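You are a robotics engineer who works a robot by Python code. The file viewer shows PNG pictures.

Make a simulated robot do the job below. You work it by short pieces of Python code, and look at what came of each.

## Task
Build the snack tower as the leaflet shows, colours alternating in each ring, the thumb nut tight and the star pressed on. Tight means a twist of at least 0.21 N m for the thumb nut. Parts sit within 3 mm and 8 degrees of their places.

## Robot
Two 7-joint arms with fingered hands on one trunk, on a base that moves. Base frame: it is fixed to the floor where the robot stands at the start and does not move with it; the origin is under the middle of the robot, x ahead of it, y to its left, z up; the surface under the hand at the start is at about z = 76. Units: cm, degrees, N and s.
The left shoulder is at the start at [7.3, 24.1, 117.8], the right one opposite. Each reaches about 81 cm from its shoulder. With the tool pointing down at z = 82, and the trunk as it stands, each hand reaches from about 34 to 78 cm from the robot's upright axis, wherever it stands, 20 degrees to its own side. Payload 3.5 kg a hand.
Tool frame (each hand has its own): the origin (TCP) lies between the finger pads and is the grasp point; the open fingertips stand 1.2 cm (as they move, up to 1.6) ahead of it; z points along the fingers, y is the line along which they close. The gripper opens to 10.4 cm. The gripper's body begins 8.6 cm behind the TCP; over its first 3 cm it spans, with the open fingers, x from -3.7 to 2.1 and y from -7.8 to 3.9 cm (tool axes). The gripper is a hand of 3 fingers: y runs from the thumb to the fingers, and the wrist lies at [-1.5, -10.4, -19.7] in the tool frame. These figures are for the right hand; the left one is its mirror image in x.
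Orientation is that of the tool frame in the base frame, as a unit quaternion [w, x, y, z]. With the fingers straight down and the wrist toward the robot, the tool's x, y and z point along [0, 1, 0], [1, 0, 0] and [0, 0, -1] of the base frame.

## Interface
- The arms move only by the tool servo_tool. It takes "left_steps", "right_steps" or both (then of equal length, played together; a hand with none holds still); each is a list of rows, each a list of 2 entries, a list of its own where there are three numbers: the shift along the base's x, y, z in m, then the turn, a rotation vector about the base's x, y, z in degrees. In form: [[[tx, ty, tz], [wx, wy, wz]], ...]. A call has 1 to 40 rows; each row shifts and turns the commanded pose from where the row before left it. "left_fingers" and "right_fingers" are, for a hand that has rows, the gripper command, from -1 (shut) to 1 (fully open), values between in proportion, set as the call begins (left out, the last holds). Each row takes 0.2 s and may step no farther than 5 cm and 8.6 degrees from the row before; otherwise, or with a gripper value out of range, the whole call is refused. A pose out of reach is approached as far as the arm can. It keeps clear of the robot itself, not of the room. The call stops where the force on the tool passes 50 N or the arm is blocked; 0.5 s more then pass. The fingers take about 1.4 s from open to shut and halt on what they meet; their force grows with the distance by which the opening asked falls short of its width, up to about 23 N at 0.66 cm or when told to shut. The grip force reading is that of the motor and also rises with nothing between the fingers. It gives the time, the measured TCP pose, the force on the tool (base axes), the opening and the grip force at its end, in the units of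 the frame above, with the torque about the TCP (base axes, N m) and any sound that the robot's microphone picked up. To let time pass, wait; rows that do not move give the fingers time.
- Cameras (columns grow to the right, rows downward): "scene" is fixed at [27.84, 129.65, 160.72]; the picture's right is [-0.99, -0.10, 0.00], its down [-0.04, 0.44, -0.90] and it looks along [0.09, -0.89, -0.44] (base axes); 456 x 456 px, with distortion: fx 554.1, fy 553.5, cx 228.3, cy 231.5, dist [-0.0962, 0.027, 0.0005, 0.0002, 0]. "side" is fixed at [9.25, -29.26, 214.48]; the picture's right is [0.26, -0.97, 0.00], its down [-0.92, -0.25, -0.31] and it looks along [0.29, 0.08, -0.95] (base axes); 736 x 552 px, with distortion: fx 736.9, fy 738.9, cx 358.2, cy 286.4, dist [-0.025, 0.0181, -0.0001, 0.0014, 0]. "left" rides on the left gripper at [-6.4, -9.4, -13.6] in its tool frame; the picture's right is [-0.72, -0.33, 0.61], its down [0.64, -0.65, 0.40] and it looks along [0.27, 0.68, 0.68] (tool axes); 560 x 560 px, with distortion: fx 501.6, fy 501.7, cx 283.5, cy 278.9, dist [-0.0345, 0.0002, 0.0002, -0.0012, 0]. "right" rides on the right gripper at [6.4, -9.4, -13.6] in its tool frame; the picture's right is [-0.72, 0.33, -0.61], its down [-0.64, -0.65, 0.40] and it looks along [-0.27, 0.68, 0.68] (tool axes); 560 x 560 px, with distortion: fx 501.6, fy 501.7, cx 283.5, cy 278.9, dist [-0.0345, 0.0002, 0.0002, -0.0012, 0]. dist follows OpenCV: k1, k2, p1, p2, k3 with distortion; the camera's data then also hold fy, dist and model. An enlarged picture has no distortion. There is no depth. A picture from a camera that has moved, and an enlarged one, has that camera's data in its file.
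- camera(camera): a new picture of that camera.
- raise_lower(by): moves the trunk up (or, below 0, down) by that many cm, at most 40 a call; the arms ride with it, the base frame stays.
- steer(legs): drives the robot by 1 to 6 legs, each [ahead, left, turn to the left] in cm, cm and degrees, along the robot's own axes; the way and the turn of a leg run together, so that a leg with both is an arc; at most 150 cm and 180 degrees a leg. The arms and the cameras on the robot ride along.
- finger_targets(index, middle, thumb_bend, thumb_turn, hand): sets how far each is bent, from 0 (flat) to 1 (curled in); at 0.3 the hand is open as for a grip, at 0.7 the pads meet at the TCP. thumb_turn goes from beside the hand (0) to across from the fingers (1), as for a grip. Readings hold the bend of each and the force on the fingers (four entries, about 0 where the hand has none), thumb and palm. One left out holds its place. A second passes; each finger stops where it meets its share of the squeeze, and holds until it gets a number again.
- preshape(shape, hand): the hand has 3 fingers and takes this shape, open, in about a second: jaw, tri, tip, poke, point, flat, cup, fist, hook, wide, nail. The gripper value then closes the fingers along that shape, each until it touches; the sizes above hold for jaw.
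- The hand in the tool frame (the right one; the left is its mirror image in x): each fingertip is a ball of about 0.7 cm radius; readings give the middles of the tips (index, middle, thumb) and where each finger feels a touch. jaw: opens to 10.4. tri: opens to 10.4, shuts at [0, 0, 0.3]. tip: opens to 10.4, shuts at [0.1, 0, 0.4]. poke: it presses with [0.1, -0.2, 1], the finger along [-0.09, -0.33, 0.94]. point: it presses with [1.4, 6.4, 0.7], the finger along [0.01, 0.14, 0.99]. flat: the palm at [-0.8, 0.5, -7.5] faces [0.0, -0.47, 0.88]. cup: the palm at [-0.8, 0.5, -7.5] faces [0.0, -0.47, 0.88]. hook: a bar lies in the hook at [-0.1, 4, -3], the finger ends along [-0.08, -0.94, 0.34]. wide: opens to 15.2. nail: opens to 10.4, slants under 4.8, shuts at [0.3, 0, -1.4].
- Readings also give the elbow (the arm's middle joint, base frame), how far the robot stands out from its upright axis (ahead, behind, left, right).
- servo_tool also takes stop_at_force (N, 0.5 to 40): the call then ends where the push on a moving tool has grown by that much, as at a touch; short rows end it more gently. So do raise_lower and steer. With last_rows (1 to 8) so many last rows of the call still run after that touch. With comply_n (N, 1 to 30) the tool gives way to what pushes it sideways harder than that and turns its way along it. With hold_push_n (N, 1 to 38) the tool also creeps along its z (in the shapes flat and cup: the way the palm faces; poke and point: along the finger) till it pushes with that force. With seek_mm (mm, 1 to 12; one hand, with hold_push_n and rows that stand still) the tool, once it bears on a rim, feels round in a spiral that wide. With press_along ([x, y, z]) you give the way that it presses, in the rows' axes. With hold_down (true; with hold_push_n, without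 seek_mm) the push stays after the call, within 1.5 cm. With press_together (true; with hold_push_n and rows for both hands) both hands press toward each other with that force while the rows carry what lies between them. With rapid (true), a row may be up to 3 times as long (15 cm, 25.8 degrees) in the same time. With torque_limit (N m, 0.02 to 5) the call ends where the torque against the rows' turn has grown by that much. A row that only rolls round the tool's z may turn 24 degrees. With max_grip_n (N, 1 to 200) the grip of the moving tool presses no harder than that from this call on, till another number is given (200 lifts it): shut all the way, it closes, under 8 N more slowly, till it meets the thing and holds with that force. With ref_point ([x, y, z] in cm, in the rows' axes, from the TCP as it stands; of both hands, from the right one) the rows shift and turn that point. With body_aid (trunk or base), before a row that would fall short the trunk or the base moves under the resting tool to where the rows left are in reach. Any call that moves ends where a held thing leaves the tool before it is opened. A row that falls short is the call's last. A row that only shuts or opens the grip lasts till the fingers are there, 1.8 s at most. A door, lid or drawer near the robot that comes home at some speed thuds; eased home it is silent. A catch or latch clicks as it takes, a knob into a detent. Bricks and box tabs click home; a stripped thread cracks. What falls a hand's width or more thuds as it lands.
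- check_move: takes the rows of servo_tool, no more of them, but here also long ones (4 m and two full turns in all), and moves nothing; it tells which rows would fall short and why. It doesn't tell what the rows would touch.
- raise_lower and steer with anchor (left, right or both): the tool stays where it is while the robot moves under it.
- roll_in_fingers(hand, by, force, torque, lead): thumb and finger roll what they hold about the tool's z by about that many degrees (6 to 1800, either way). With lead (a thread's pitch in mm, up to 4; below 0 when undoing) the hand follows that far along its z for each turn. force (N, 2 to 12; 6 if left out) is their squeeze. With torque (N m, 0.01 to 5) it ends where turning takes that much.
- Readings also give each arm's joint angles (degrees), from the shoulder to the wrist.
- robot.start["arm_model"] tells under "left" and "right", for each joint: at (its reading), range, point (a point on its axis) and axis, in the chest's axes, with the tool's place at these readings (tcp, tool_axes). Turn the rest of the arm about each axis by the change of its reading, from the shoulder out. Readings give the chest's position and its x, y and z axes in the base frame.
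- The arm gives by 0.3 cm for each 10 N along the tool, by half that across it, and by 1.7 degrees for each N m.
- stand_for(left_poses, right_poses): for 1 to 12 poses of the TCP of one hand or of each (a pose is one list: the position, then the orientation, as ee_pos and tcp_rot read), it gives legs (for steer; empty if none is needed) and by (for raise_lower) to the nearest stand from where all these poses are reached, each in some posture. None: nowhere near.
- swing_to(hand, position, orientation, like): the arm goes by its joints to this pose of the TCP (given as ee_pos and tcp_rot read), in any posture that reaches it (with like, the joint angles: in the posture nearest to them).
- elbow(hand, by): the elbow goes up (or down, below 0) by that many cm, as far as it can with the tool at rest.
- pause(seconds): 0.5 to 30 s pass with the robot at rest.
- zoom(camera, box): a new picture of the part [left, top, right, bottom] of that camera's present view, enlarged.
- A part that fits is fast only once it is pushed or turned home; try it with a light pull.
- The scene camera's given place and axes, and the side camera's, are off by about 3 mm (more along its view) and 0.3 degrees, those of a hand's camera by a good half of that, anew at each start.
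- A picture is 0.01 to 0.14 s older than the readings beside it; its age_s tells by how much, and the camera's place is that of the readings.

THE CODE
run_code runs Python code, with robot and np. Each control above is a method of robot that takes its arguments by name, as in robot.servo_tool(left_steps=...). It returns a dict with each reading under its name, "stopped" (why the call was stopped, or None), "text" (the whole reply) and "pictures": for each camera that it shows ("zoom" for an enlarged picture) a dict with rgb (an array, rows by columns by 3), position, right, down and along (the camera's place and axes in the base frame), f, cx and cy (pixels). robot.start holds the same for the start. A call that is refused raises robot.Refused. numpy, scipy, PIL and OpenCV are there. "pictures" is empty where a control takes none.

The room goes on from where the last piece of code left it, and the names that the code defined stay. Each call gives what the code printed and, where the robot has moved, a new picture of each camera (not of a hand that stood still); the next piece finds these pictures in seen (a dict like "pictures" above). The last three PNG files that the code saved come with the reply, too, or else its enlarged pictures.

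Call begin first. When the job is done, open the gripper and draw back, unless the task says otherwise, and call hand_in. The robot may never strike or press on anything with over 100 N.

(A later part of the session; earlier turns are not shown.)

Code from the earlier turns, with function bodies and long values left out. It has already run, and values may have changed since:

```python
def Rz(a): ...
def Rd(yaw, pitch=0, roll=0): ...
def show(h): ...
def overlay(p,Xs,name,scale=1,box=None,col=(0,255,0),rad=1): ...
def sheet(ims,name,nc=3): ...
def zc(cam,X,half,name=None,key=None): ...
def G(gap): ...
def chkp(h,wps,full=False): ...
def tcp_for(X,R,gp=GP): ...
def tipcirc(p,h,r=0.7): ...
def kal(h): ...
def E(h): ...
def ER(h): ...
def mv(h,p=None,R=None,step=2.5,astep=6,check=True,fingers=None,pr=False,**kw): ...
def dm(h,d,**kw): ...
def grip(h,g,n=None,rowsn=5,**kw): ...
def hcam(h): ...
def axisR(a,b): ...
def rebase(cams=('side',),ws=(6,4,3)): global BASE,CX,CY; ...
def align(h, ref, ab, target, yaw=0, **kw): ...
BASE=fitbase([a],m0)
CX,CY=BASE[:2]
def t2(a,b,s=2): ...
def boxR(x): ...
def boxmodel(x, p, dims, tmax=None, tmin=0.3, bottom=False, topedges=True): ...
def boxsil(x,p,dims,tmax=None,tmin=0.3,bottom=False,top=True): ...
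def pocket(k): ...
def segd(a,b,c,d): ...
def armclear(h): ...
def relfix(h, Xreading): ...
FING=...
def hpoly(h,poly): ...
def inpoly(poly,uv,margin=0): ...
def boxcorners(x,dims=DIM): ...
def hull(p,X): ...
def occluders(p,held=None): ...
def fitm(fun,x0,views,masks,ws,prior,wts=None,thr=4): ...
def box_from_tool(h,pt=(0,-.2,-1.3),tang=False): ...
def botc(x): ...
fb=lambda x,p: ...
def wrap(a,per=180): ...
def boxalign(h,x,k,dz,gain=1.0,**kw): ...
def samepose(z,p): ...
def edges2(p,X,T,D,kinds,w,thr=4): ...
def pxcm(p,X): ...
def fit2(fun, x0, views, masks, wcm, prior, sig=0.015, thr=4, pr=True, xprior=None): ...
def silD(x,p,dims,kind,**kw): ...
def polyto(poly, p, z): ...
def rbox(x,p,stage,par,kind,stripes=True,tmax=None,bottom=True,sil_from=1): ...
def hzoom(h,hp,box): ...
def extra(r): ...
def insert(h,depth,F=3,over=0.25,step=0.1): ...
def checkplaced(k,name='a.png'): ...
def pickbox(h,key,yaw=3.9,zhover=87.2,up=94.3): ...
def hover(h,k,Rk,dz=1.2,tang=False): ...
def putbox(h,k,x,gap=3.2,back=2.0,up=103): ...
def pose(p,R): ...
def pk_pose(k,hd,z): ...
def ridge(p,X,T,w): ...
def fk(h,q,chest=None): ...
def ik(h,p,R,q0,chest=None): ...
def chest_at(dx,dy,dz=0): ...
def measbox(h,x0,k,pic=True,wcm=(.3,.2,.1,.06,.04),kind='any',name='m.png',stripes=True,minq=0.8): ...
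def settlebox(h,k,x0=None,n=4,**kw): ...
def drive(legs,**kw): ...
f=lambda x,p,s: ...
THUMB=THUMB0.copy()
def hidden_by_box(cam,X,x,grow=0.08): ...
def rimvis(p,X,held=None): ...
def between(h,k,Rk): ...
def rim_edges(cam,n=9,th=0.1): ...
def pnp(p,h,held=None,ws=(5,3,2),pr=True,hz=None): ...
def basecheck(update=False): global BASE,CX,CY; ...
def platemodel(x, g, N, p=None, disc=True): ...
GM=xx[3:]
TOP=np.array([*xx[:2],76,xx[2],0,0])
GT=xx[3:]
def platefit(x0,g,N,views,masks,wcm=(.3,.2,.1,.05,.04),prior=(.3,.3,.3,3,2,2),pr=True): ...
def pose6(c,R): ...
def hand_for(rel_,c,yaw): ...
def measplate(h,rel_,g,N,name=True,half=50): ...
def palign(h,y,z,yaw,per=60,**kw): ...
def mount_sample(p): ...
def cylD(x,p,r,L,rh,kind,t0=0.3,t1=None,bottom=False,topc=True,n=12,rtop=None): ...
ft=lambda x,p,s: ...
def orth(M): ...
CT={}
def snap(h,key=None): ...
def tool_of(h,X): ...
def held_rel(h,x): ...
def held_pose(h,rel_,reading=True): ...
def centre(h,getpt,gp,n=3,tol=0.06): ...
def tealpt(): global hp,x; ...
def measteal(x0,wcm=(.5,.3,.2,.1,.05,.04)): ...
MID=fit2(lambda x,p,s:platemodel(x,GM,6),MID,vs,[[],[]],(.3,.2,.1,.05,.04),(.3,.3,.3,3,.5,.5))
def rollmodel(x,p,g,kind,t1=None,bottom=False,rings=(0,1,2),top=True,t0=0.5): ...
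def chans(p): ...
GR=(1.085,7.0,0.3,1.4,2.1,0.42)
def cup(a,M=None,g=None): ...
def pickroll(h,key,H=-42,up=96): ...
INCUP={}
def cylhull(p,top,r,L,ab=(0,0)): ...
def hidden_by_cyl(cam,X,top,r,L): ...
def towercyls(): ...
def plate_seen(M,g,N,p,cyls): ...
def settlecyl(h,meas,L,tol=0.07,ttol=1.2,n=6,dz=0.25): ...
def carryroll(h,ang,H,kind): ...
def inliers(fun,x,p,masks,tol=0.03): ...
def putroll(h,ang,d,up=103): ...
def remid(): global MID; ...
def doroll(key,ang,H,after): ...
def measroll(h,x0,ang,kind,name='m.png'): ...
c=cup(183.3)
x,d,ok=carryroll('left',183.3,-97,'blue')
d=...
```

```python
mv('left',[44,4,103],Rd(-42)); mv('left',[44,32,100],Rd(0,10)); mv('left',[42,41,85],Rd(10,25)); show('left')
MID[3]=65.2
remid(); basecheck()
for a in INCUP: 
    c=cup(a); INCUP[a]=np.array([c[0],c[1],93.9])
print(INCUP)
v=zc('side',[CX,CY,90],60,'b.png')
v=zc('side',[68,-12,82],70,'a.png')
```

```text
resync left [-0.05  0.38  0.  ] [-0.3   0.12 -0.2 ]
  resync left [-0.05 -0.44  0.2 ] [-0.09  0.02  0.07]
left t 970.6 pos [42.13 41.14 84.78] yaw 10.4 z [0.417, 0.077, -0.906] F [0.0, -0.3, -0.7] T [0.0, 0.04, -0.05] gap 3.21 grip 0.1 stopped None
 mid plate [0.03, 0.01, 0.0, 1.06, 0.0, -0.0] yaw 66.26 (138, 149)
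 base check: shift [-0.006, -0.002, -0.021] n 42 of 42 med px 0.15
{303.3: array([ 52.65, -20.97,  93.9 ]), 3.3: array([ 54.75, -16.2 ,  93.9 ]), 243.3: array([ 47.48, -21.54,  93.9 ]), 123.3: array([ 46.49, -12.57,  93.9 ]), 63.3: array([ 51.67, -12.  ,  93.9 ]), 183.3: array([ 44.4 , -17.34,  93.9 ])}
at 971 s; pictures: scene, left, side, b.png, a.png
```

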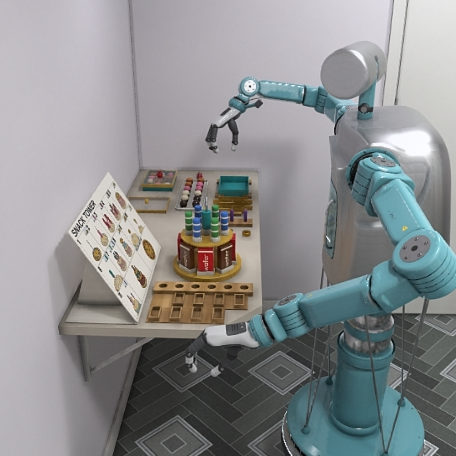

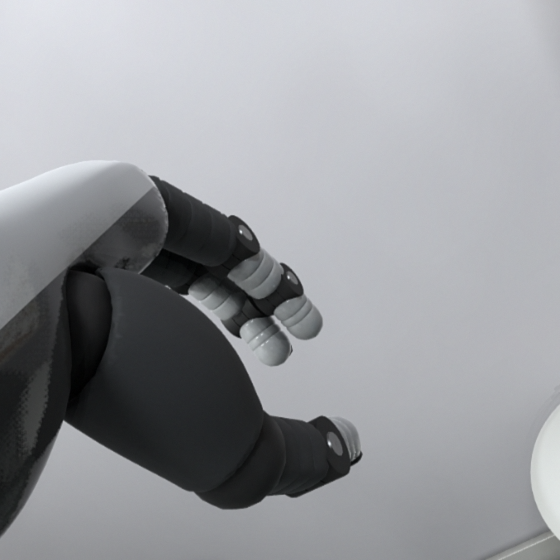

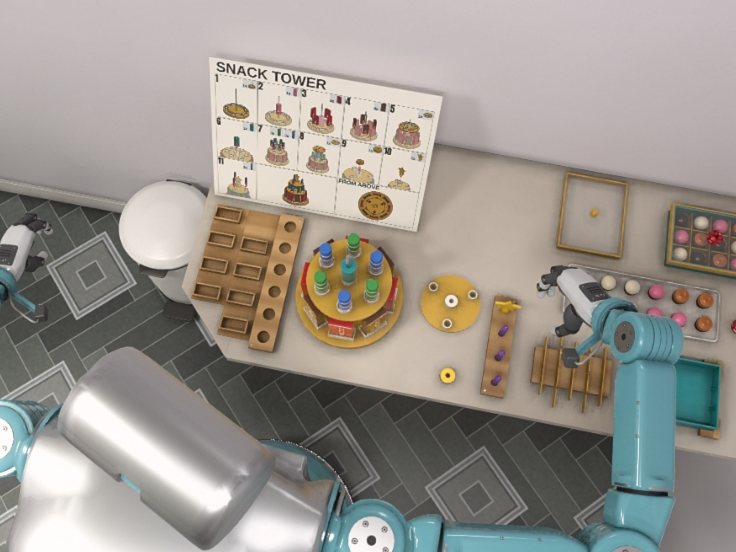

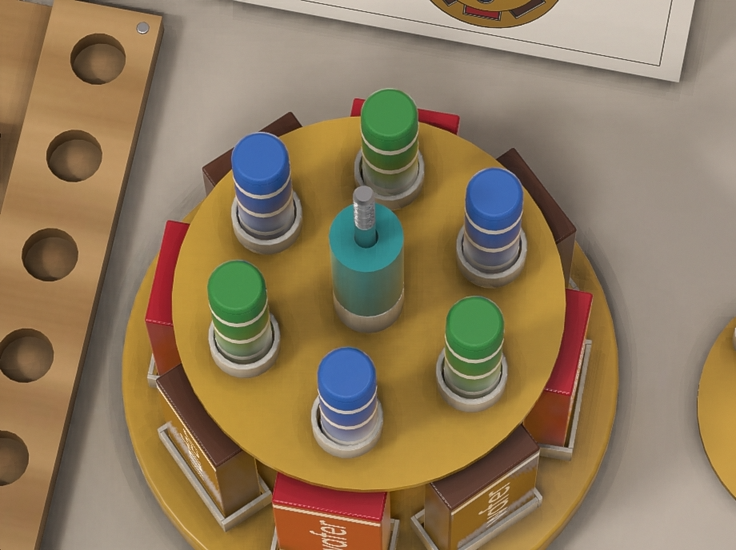

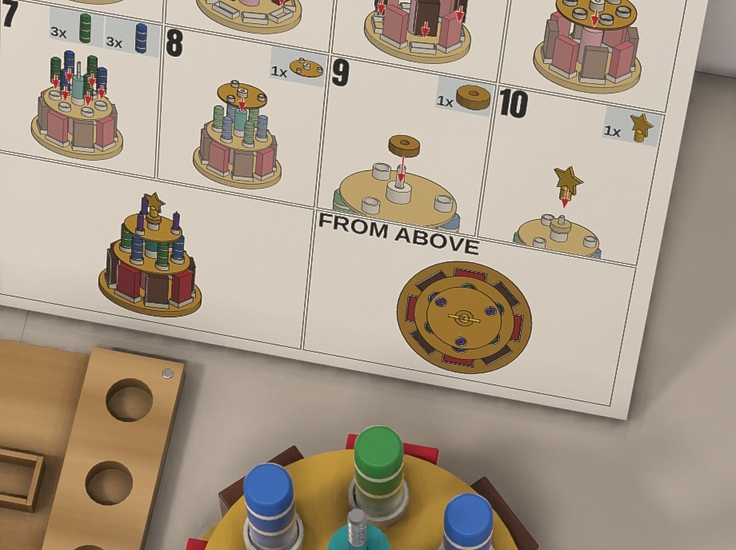

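```python
h='right'
v=zc('side',TOP[:3],46); 
TOP=fit2(lambda x,p,s:platemodel([x[0],x[1],76,x[2],0,0],GT,3),TOP[[0,1,3]],[v],[[]],(.3,.15,.08,.04),(.3,.3,3)); TOP=np.array([TOP[0],TOP[1],76,TOP[2],0,0]); print(TOP)
Rg=Rd(23.4); gp=np.array([0,-0.15,0.35])
hubpt=TOP[:3]+[0,0,1.3]
pg=tcp_for(hubpt,Rg,gp)
print(chkp(h,[(pg+[0,0,16],Rg),(pg,Rg),(pg+[0,0,24.5],Rg),(np.array([CX,CY,102]),Rd(24.8)),(np.array([CX,CY,95.9]),Rd(24.8))]))
mv(h,pg+[0,0,16],Rg,fingers=G(3.8)); mv(h,pg+[0,0,4],Rg); show(h)
hp=hcam(h); x=platefit(TOP,GT,3,[hp],[[hpoly(h,THUMB),hpoly(h,FING)]],prior=(.3,.3,.3,3,.3,.3))
overlay(hp,np.concatenate([platemodel(x,GT,3)[0],tipcirc(hp,h)]),'a.png',1.5,rad=.8)
```

```text
fit [53.42, -36.08, 183.42] sd [0.0, 0.0, 0.03] med mm 0.02 [176]
[ 53.42 -36.08  76.   183.42   0.     0.  ]
(True, 'every row is in reach')
right t 974.9 pos [ 53.56 -36.11  81.74] yaw 23.5 z [-0.004, -0.007, -1.0] F [0.1, 0.4, -0.9] T [0.03, 0.01, -0.04] gap 3.82 grip 0.1 stopped None
 fit [53.49, -36.17, 76.02, 183.36, -0.16, 0.03] sd [0.01, 0.0, 0.01, 0.04, 0.08, 0.08] med mm 0.03 [123]
at 975 s; pictures: scene, right, side, a.png
```

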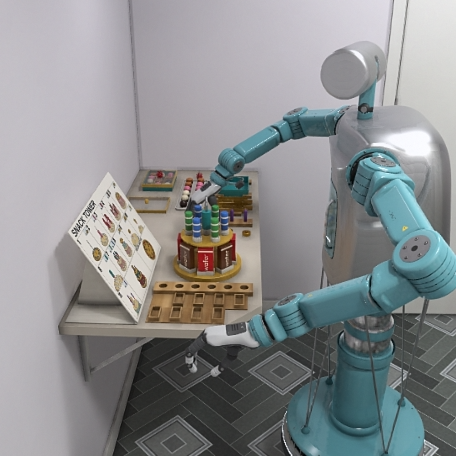

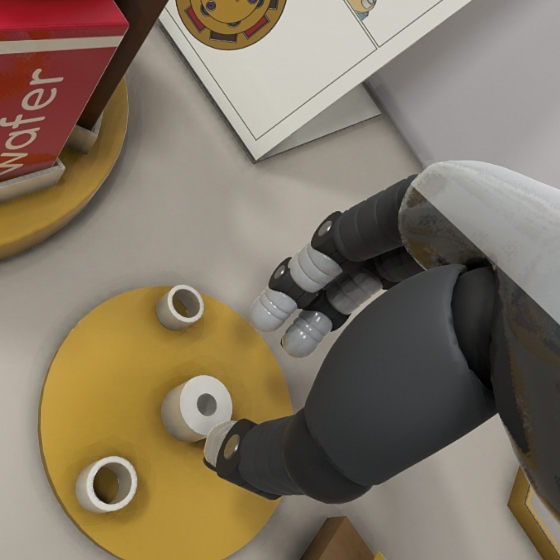

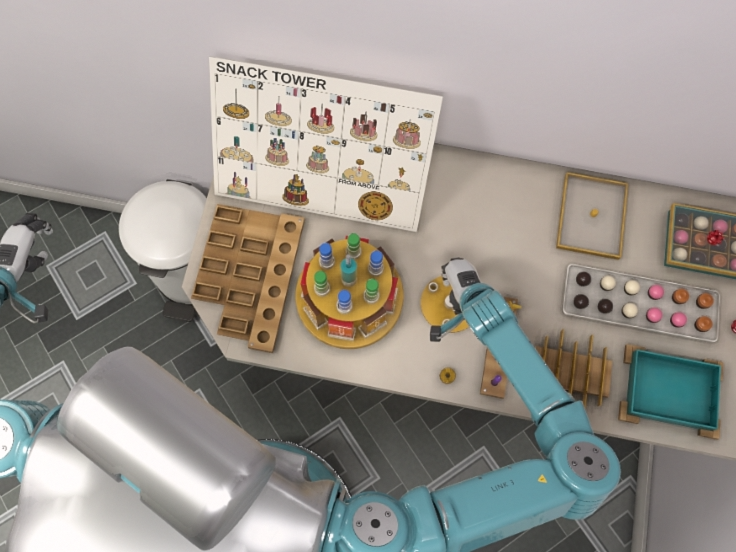

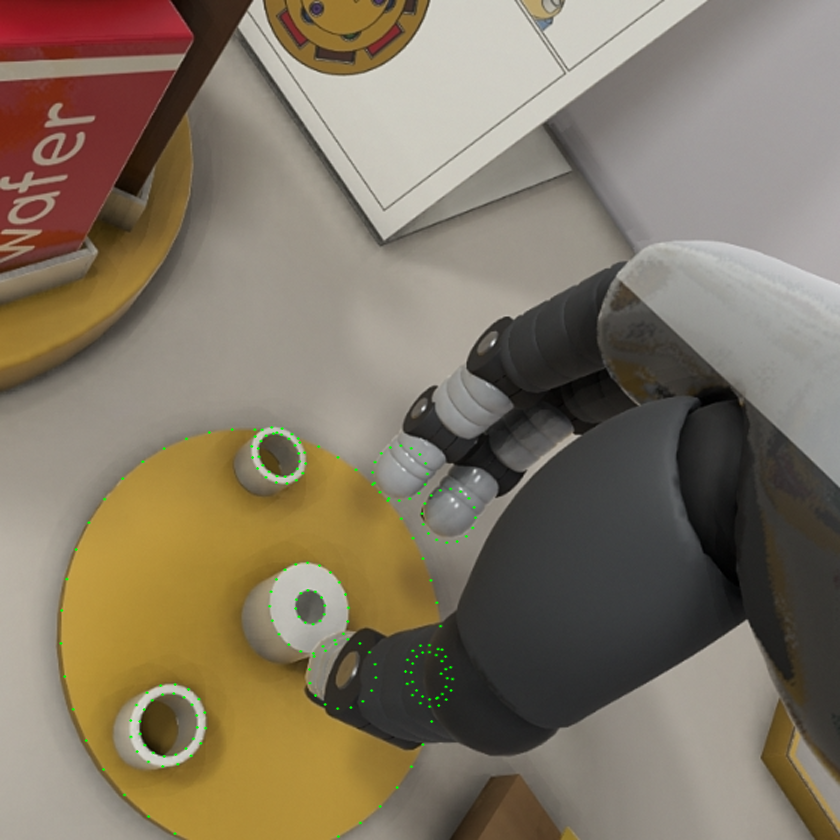

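```python
xt=x.copy()
def gethub():
    global xt,hp
    hp=hcam(h); xt=platefit(xt,GT,3,[hp],[[hpoly(h,THUMB),hpoly(h,FING)]],prior=(.3,.3,.3,3,.3,.3),pr=False)
    return xt[:3]+[0,0,1.3]
tgt=tcp_for(relfix(h,xt[:3]+[0,0,1.3]),ER(h),gp)
mv(h,tgt+[0,0,1.8],step=1); r=mv(h,tgt+[0,0,0.2],step=0.4,stop_at_force=3)
centre(h,gethub,gp); show(h)
overlay(hp,np.concatenate([platemodel(xt,GT,3)[0],tipcirc(hp,h)]),'a.png',1.5,rad=.8)
```

```text
centre err (tool) [ 0.03 -0.03  0.04]
right t 978.2 pos [ 53.58 -36.09  77.65] yaw 23.5 z [-0.004, -0.007, -1.0] F [-0.1, -0.4, 0.6] T [0.0, -0.01, 0.03] gap 3.82 grip 0.0 stopped None
at 978 s; pictures: scene, right, side, a.png
```

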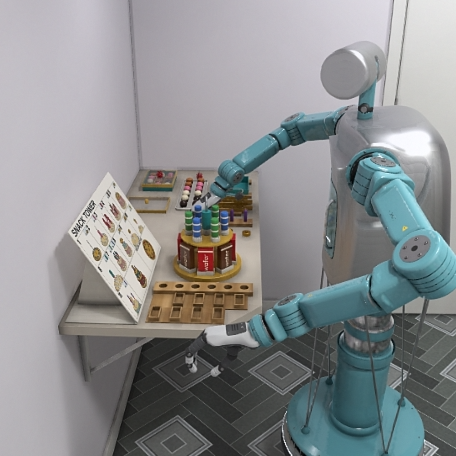

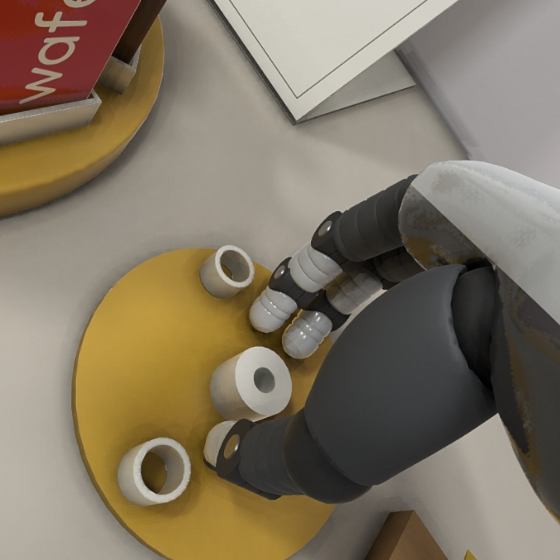

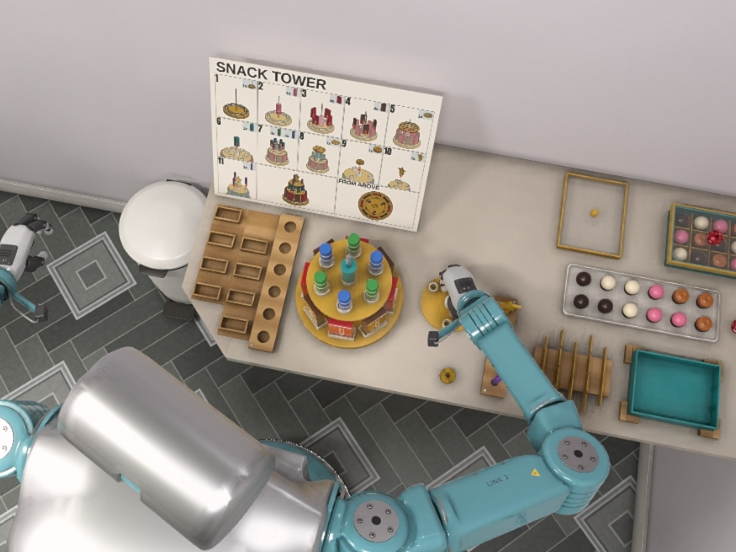

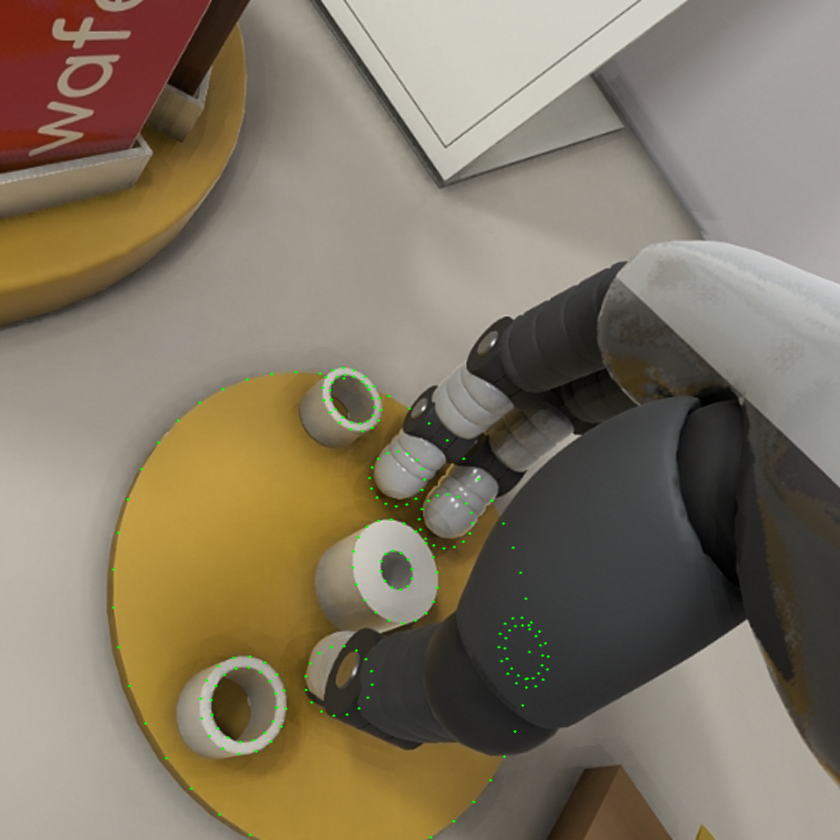

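```python
grip(h,G(2.7),None,3); grip(h,-1,8,8)
hp=hcam(h); x=platefit(xt,GT,3,[hp],[[hpoly(h,THUMB),hpoly(h,FING)]]); relT=held_rel(h,x); print(relT[0])
dm(h,[0,0,3],step=0.6)
hp=hcam(h); x=platefit(held_pose(h,relT),GT,3,[hp],[[hpoly(h,THUMB),hpoly(h,FING)]]); relT=held_rel(h,x); print(relT[0]); show(h)
overlay(hp,platemodel(x,GT,3)[0],'a.png',1.5,rad=.8)
```

```text
gap 2.82 grip 0.0 ff [0.0, 0.1, 0.0, 0.0, 0.0, 0.0] tips [[0.72, 2.01, 0.38], [-0.86, 1.95, 0.25], [0.03, -2.12, 0.26]] F [0.3, 0.5, 0.4]
gap 1.78 grip 6.1 ff [2.7, 2.3, 0.0, 0.0, 4.9, 0.0] tips [[0.92, 1.48, 0.4], [-0.79, 1.24, 0.39], [0.01, -1.71, 0.28]] F [0.2, -0.9, 0.2]
 fit [53.7, -35.94, 76.03, 184.54, -0.17, 0.15] sd [0.01, 0.0, 0.01, 0.05, 0.1, 0.12] med mm 0.03 [113]
[0.08 0.03 1.68]
 fit [53.5, -36.09, 79.06, -175.47, -0.02, 1.1] sd [0.01, 0.0, 0.01, 0.05, 0.1, 0.12] med mm 0.03 [113]
[0.1  0.02 1.68]
right t 984.6 pos [ 53.65 -36.16  80.97] yaw 23.5 z [-0.004, -0.007, -1.0] F [0.5, -1.2, 0.2] T [-0.02, -0.02, 0.0] gap 1.78 grip 5.4 stopped None
at 985 s; pictures: scene, right, side, a.png
```

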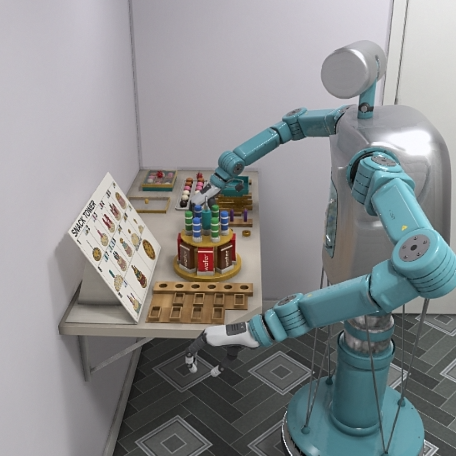

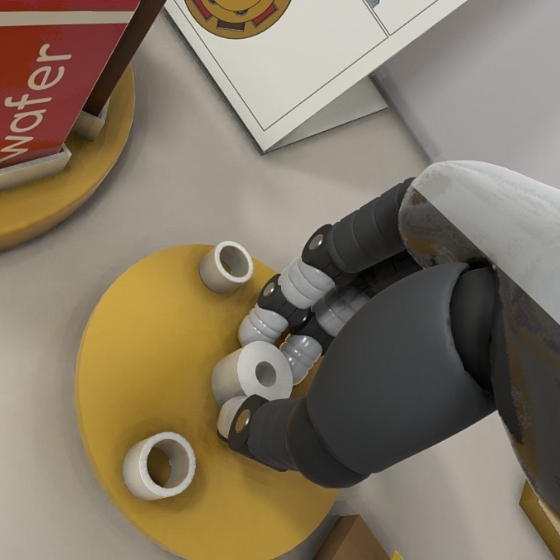

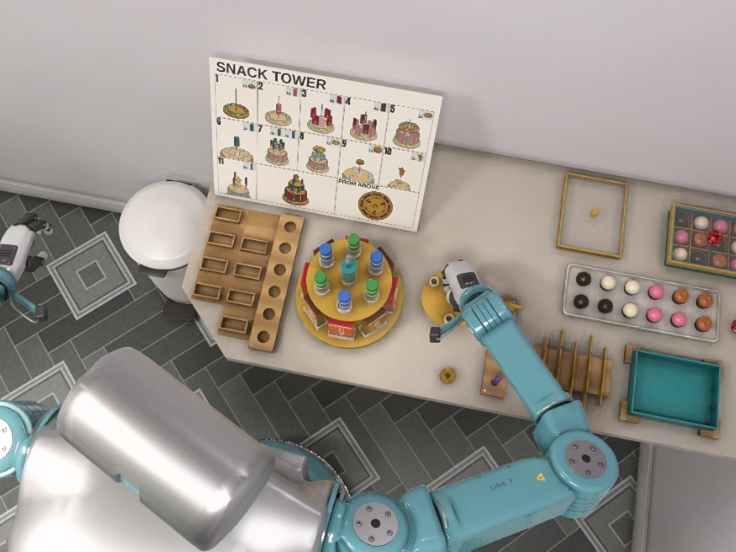

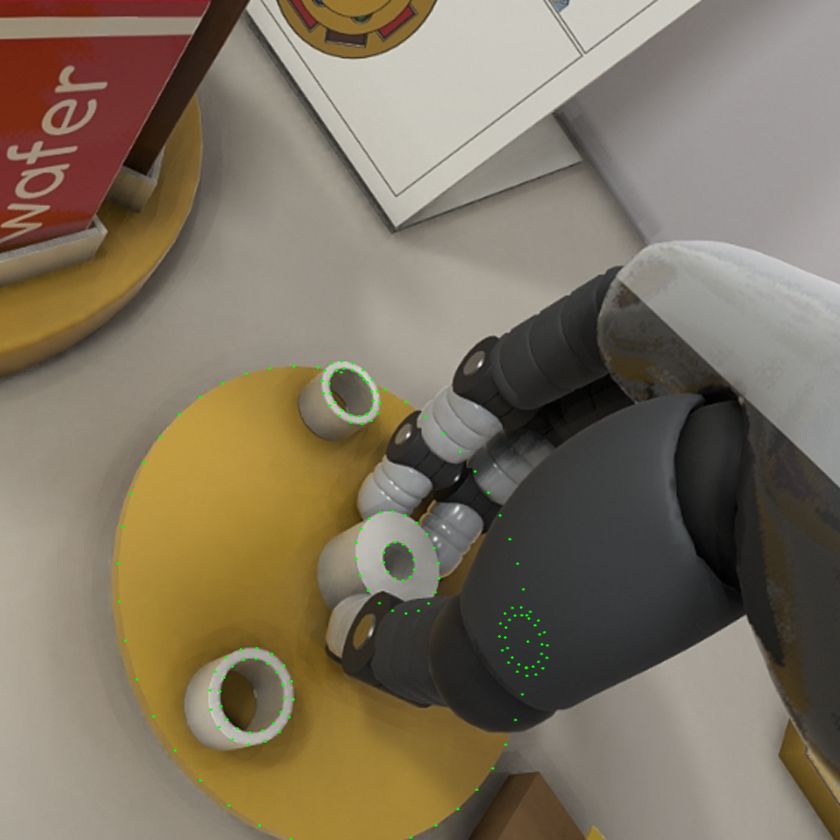

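```python
p,R=hand_for(relT,[53.4,-36.1,100.5],185.5); mv(h,p,R,step=1.5)
p,R=hand_for(relT,[CX,CY,100.2],185.5); mv(h,p,R,step=1.2)
basecheck()
y,relT=measplate(h,relT,GT,3); show(h)
```

```text
base check: shift [-0.003, 0.012, 0.069] n 33 of 42 med px 0.02
 slip in hand [-0.03  0.    0.01] [-1.7 -1.9  0.6]
 fit [49.55, -16.75, 100.15, -174.87, -0.67, -2.69] sd [0.0, 0.0, 0.0, 0.05, 0.03, 0.04] med mm 0.08 [74, 154]
 hole-rod [-0.02 -0.03  0.95] hand cam says [-0.01 -0.02  0.96] [-175.37   -0.95   -2.63]
right t 992.8 pos [ 49.61 -16.85 101.97] yaw 24.2 z [0.022, -0.002, -1.0] F [-0.5, 0.1, -0.1] T [0.0, 0.04, 0.0] gap 1.73 grip 6.0 stopped None
at 993 s; pictures: scene, right, side, a.png, b.png
```

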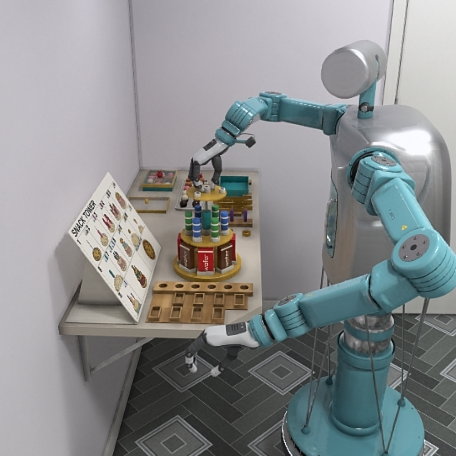

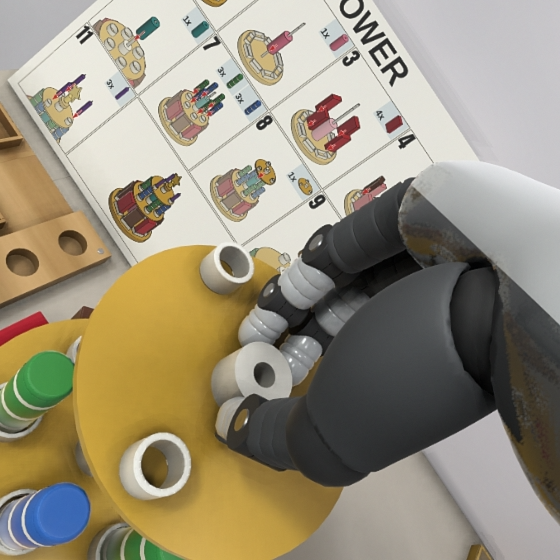

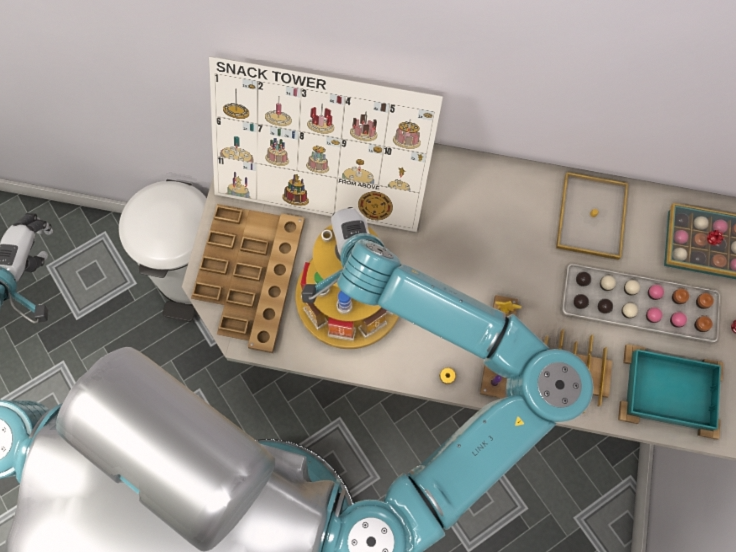

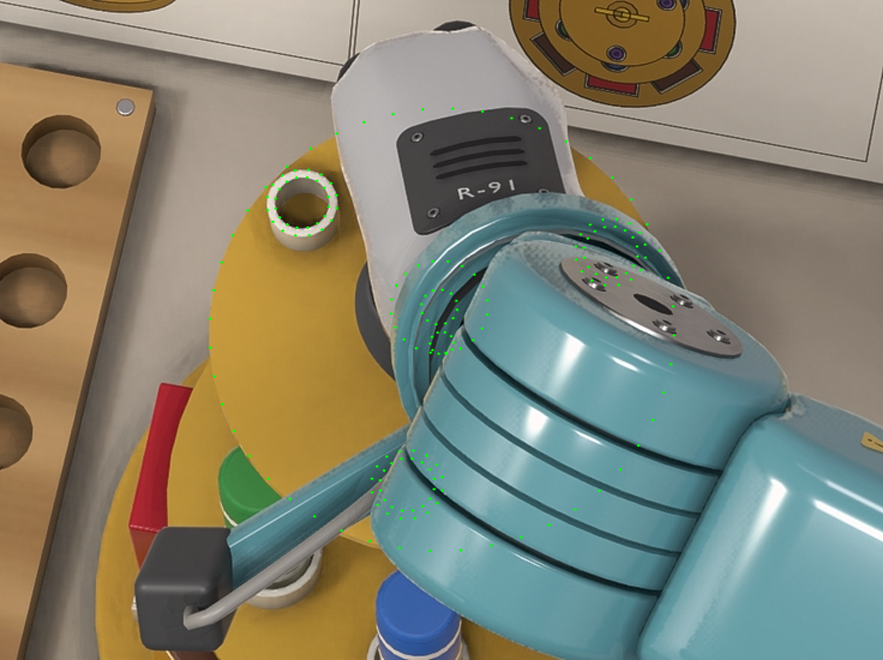

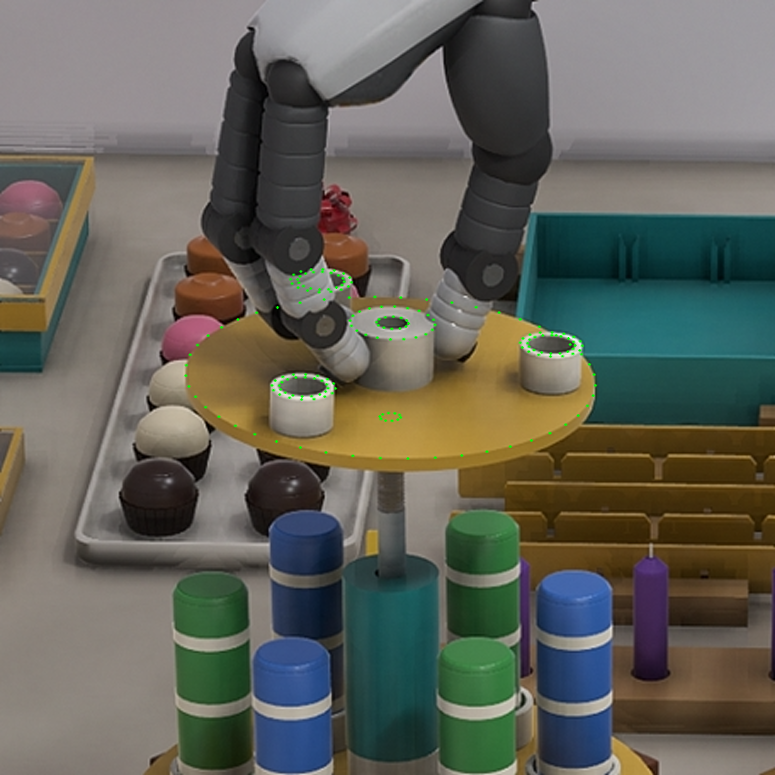

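```python
palign(h,y,99.5,185.5,per=120,step=0.4)
y,relT=measplate(h,relT,GT,3,name=False)
if np.abs(y[:2]-[CX,CY]).max()>0.06 or np.abs(y[4:6]).max()>1:
    palign(h,y,99.45,185.5,per=120,step=0.4); y,relT=measplate(h,relT,GT,3,name=False)
```

```text
slip in hand [-0.  0.  0.] [-0.  -0.1 -0. ]
 fit [49.53, -16.72, 99.49, -174.55, -0.21, 0.14] sd [0.0, 0.0, 0.0, 0.05, 0.04, 0.04] med mm 0.10 [77, 156]
 hole-rod [-0.04  0.    0.29] hand cam says [ 0.05 -0.05  0.31] [-174.85   -0.36    0.19]
at 994 s; pictures: scene, right, side, 1605_zoom.png, 1606_zoom.png
```

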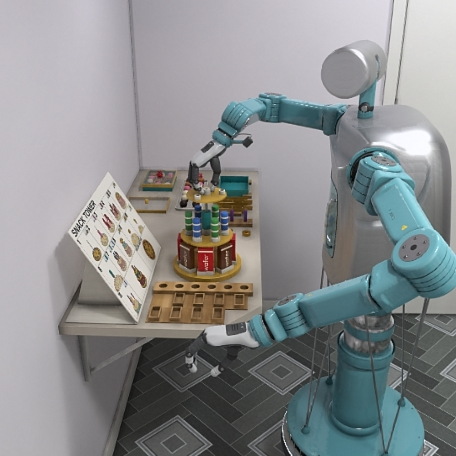

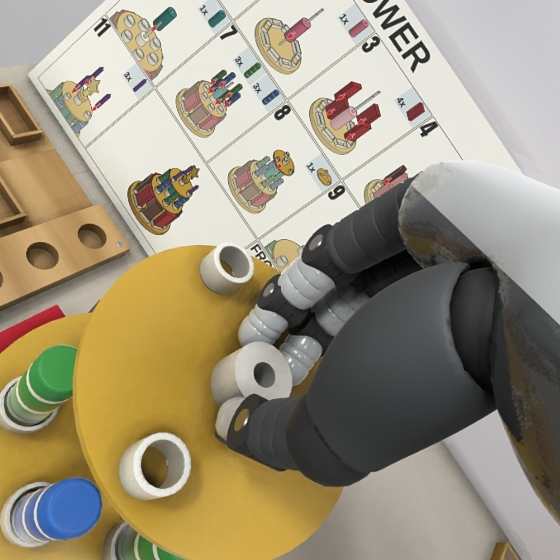

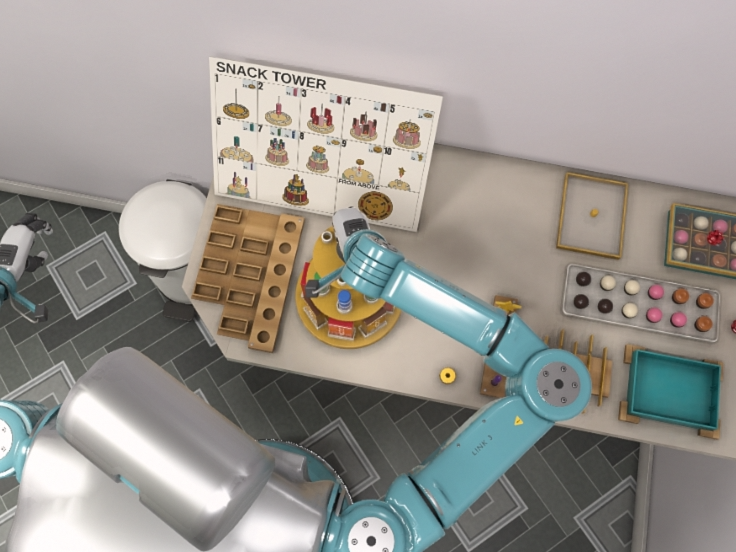

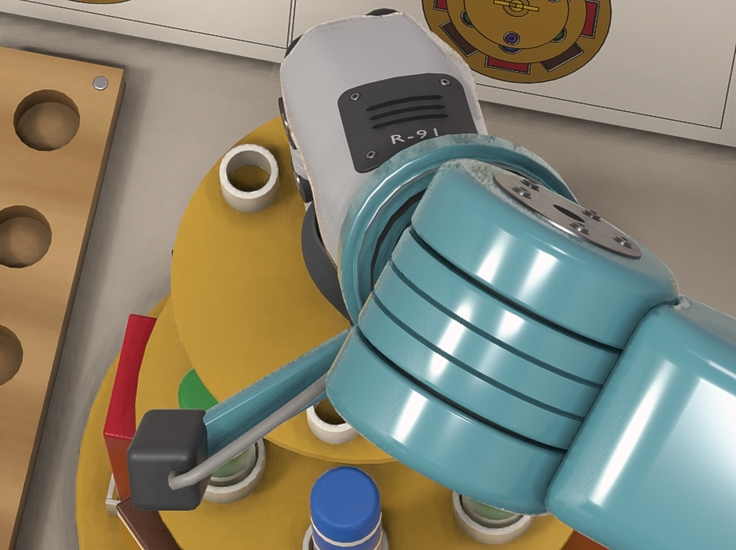

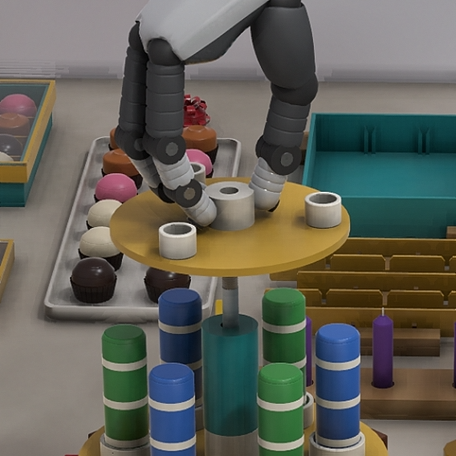

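```python
r=dm(h,[0,0,-1.3],step=0.1,stop_at_force=2.5,check=False); show(h)
y,relT=measplate(h,relT,GT,3,name=False)
if not r['stopped'] and y[2]<98.5:
    r=dm(h,[0,0,-(y[2]-94.9)],step=0.25,stop_at_force=3,check=False); show(h)
    y,relT=measplate(h,relT,GT,3)
```

```text
right t 997.4 pos [ 49.79 -16.81  99.84] yaw 24.8 z [-0.029, 0.007, -1.0] F [-0.6, 0.4, -0.7] T [0.04, -0.02, -0.05] gap 1.67 grip 5.4 stopped None
 slip in hand [0.03 0.01 0.01] [0.3 0.7 0.1]
 fit [49.54, -16.69, 98.09, -174.63, 0.32, 0.66] sd [0.0, 0.0, 0.0, 0.05, 0.03, 0.04] med mm 0.10 [77, 157]
 hole-rod [-0.03  0.03 -1.11] hand cam says [ 0.02 -0.04 -1.01] [-175.      0.1     0.73]
right t 1000.9 pos [ 49.69 -16.86  96.68] yaw 24.8 z [-0.028, 0.008, -1.0] F [0.0, 0.4, -1.0] T [-0.03, -0.02, 0.03] gap 1.72 grip 5.5 stopped None
 slip in hand [ 0.   -0.01 -0.01] [ 0.7  0.4 -1. ]
 fit [49.57, -16.71, 94.85, -173.73, 0.48, 1.54] sd [0.0, 0.0, 0.0, 0.05, 0.04, 0.04] med mm 0.10 [82, 154]
 hole-rod [ 0.    0.01 -4.35] hand cam says [ 0.07 -0.05 -4.26] [-174.04    0.25    1.49]
at 1001 s; pictures: scene, right, side, a.png, b.png
```

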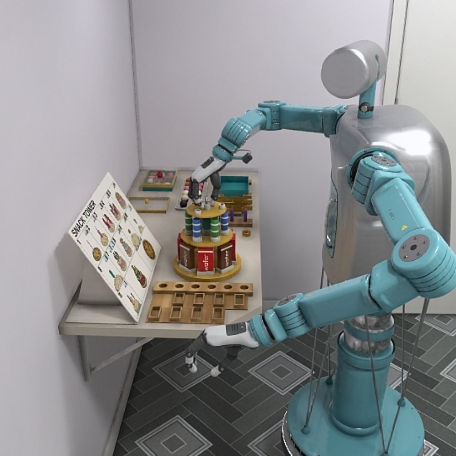

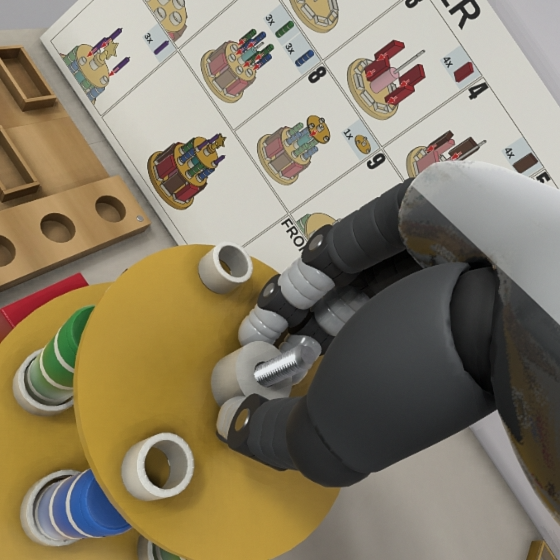

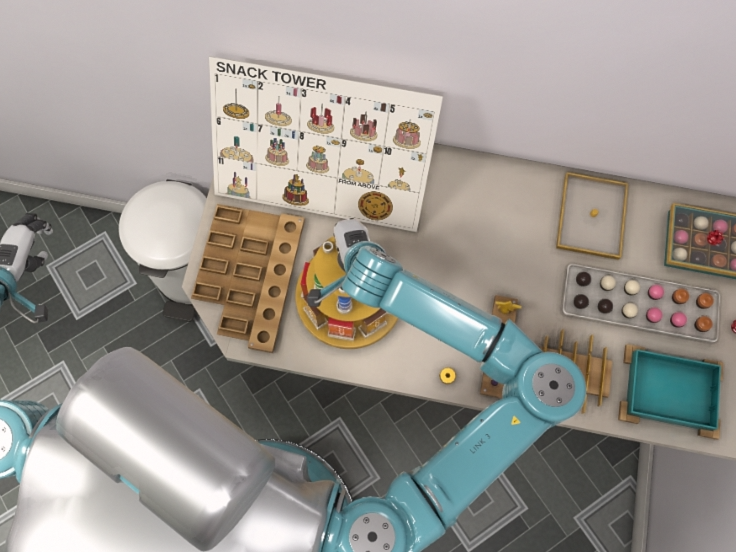

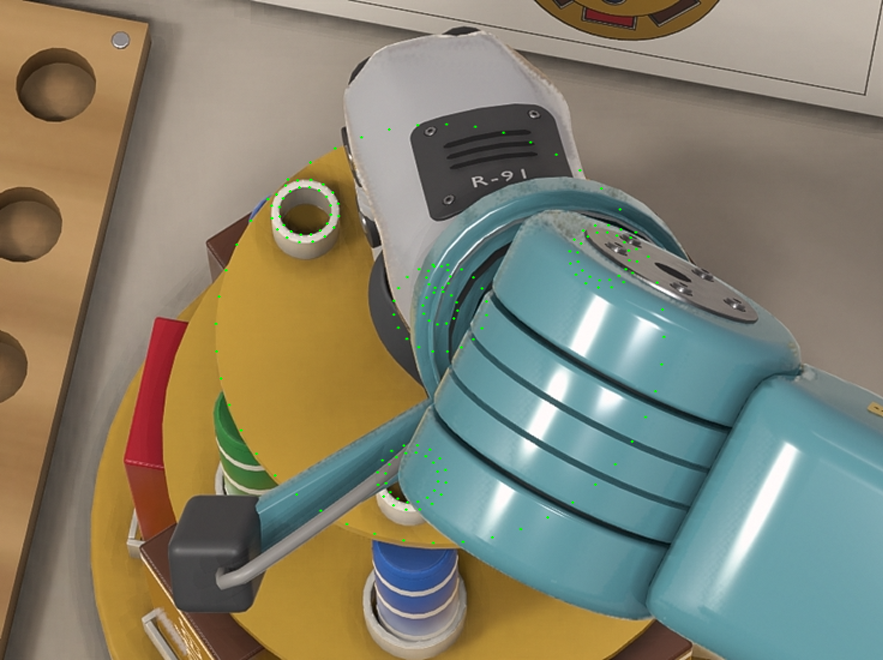

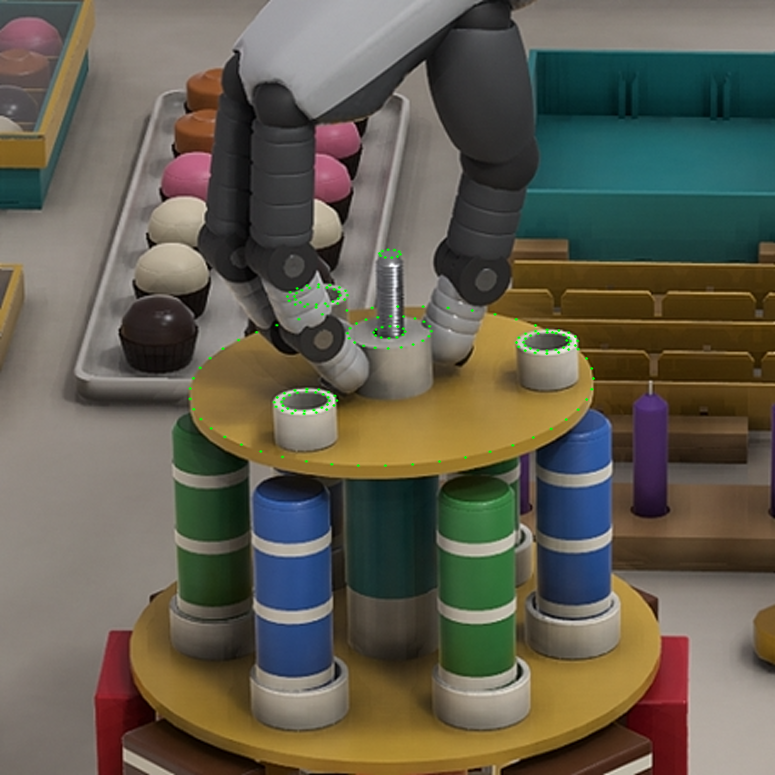

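```python
went=insert(h,y[2]-94.28,F=2.5)
y,relT=measplate(h,relT,GT,3,name=False)
if y[2]<94.38:
    grip(h,G(3.6),None,5)
    r=dm(h,[0,0,3],step=0.6,stop_at_force=3)
    if not r['stopped']:
        mv(h,[E(h)[0],E(h)[1],103],step=1.5); mv(h,[46,-38,103],Rd(10))
        vs=[zc('side',[CX,CY,95],62),zc('scene',[CX,CY,95],38)]
        TP=fit2(lambda x,p,s:platemodel(x,GT,3),y,vs,[[],[]],(.3,.2,.1,.05,.04),(.3,.3,.3,2,.5,.5))
        overlay(vs[0],platemodel(TP,GT,3)[0],'a.png',1.2,rad=.8); overlay(vs[1],platemodel(TP,GT,3)[0],'b.png',1.7,rad=.8)
```

```text
STOP: stopped in row 9 (right hand): the force on the tool changed by as much as was asked; the commanded pose now lies on the row's line, as far along as the tool got F [-0.4, -1.3, 1.0]
 went 0.58 of 0.57 F [-0.3, 0.4, 1.2] stop
 slip in hand [-0.03  0.01 -0.02] [-0.5 -1.2 -1. ]
 fit [49.54, -16.69, 94.42, -172.8, -0.44, 0.46] sd [0.0, 0.0, 0.0, 0.05, 0.04, 0.04] med mm 0.10 [86, 149]
 hole-rod [-0.03  0.03 -4.78] hand cam says [-0.15  0.08 -4.8 ] [-173.08   -0.57    0.63]
at 1004 s; pictures: scene, right, side, 1622_zoom.png, 1623_zoom.png
```

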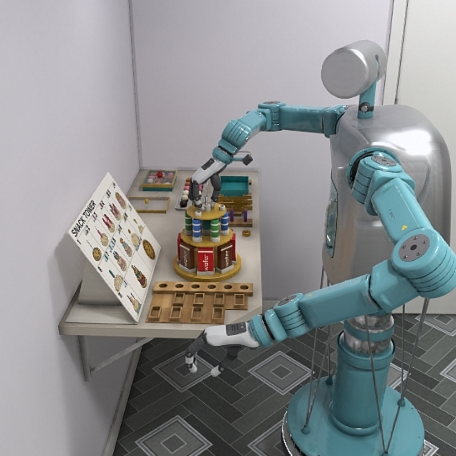

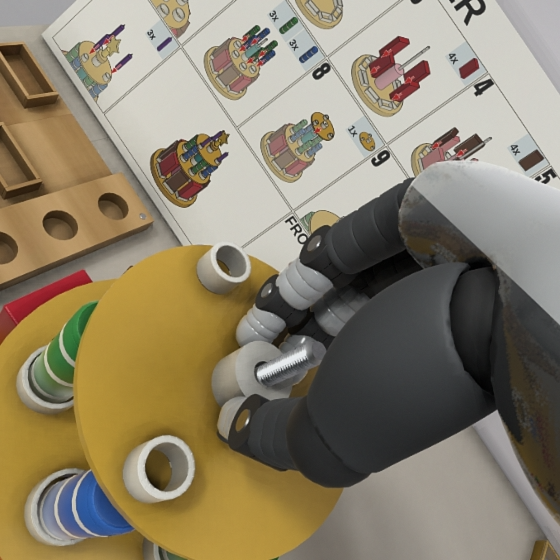

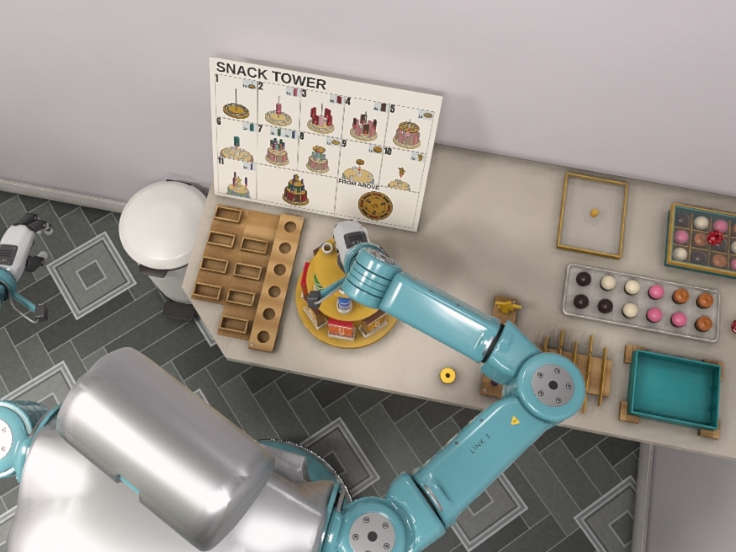

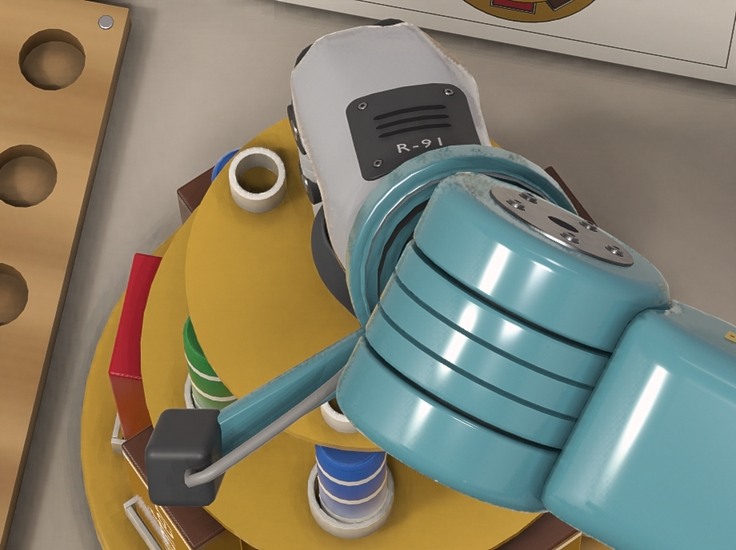

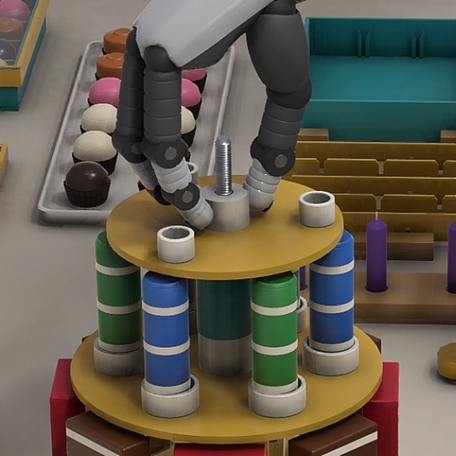

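```python
align(h,[CX,CY,94.4],[0,0],[CX,CY,94.45],yaw=-1.8,check=False)
went=insert(h,0.15,F=2.5)
y,relT=measplate(h,relT,GT,3,name=False); show(h)
```

```text
STOP: stopped in row 4 (right hand): the force on the tool changed by as much as was asked; the commanded pose now lies on the row's line, as far along as the tool got F [0.2, -1.0, 1.3]
 went 0.03 of 0.15 F [0.8, -0.1, 1.4] stop
 slip in hand [0.02 0.   0.01] [-0.4  0.1  0.7]
 fit [49.53, -16.69, 94.41, -175.34, -0.06, 0.05] sd [0.0, 0.0, 0.0, 0.04, 0.03, 0.04] med mm 0.10 [81, 157]
 hole-rod [-0.04  0.03 -4.79] hand cam says [-0.07  0.06 -4.78] [-175.5    -0.17    0.21]
right t 1006.6 pos [ 49.75 -16.9   96.16] yaw 22.9 z [-0.024, 0.011, -1.0] F [0.8, -0.1, 1.4] T [-0.02, -0.04, 0.0] gap 1.53 grip 5.4 stopped None
at 1007 s; pictures: scene, side, 1630_zoom.png, 1631_zoom.png
```

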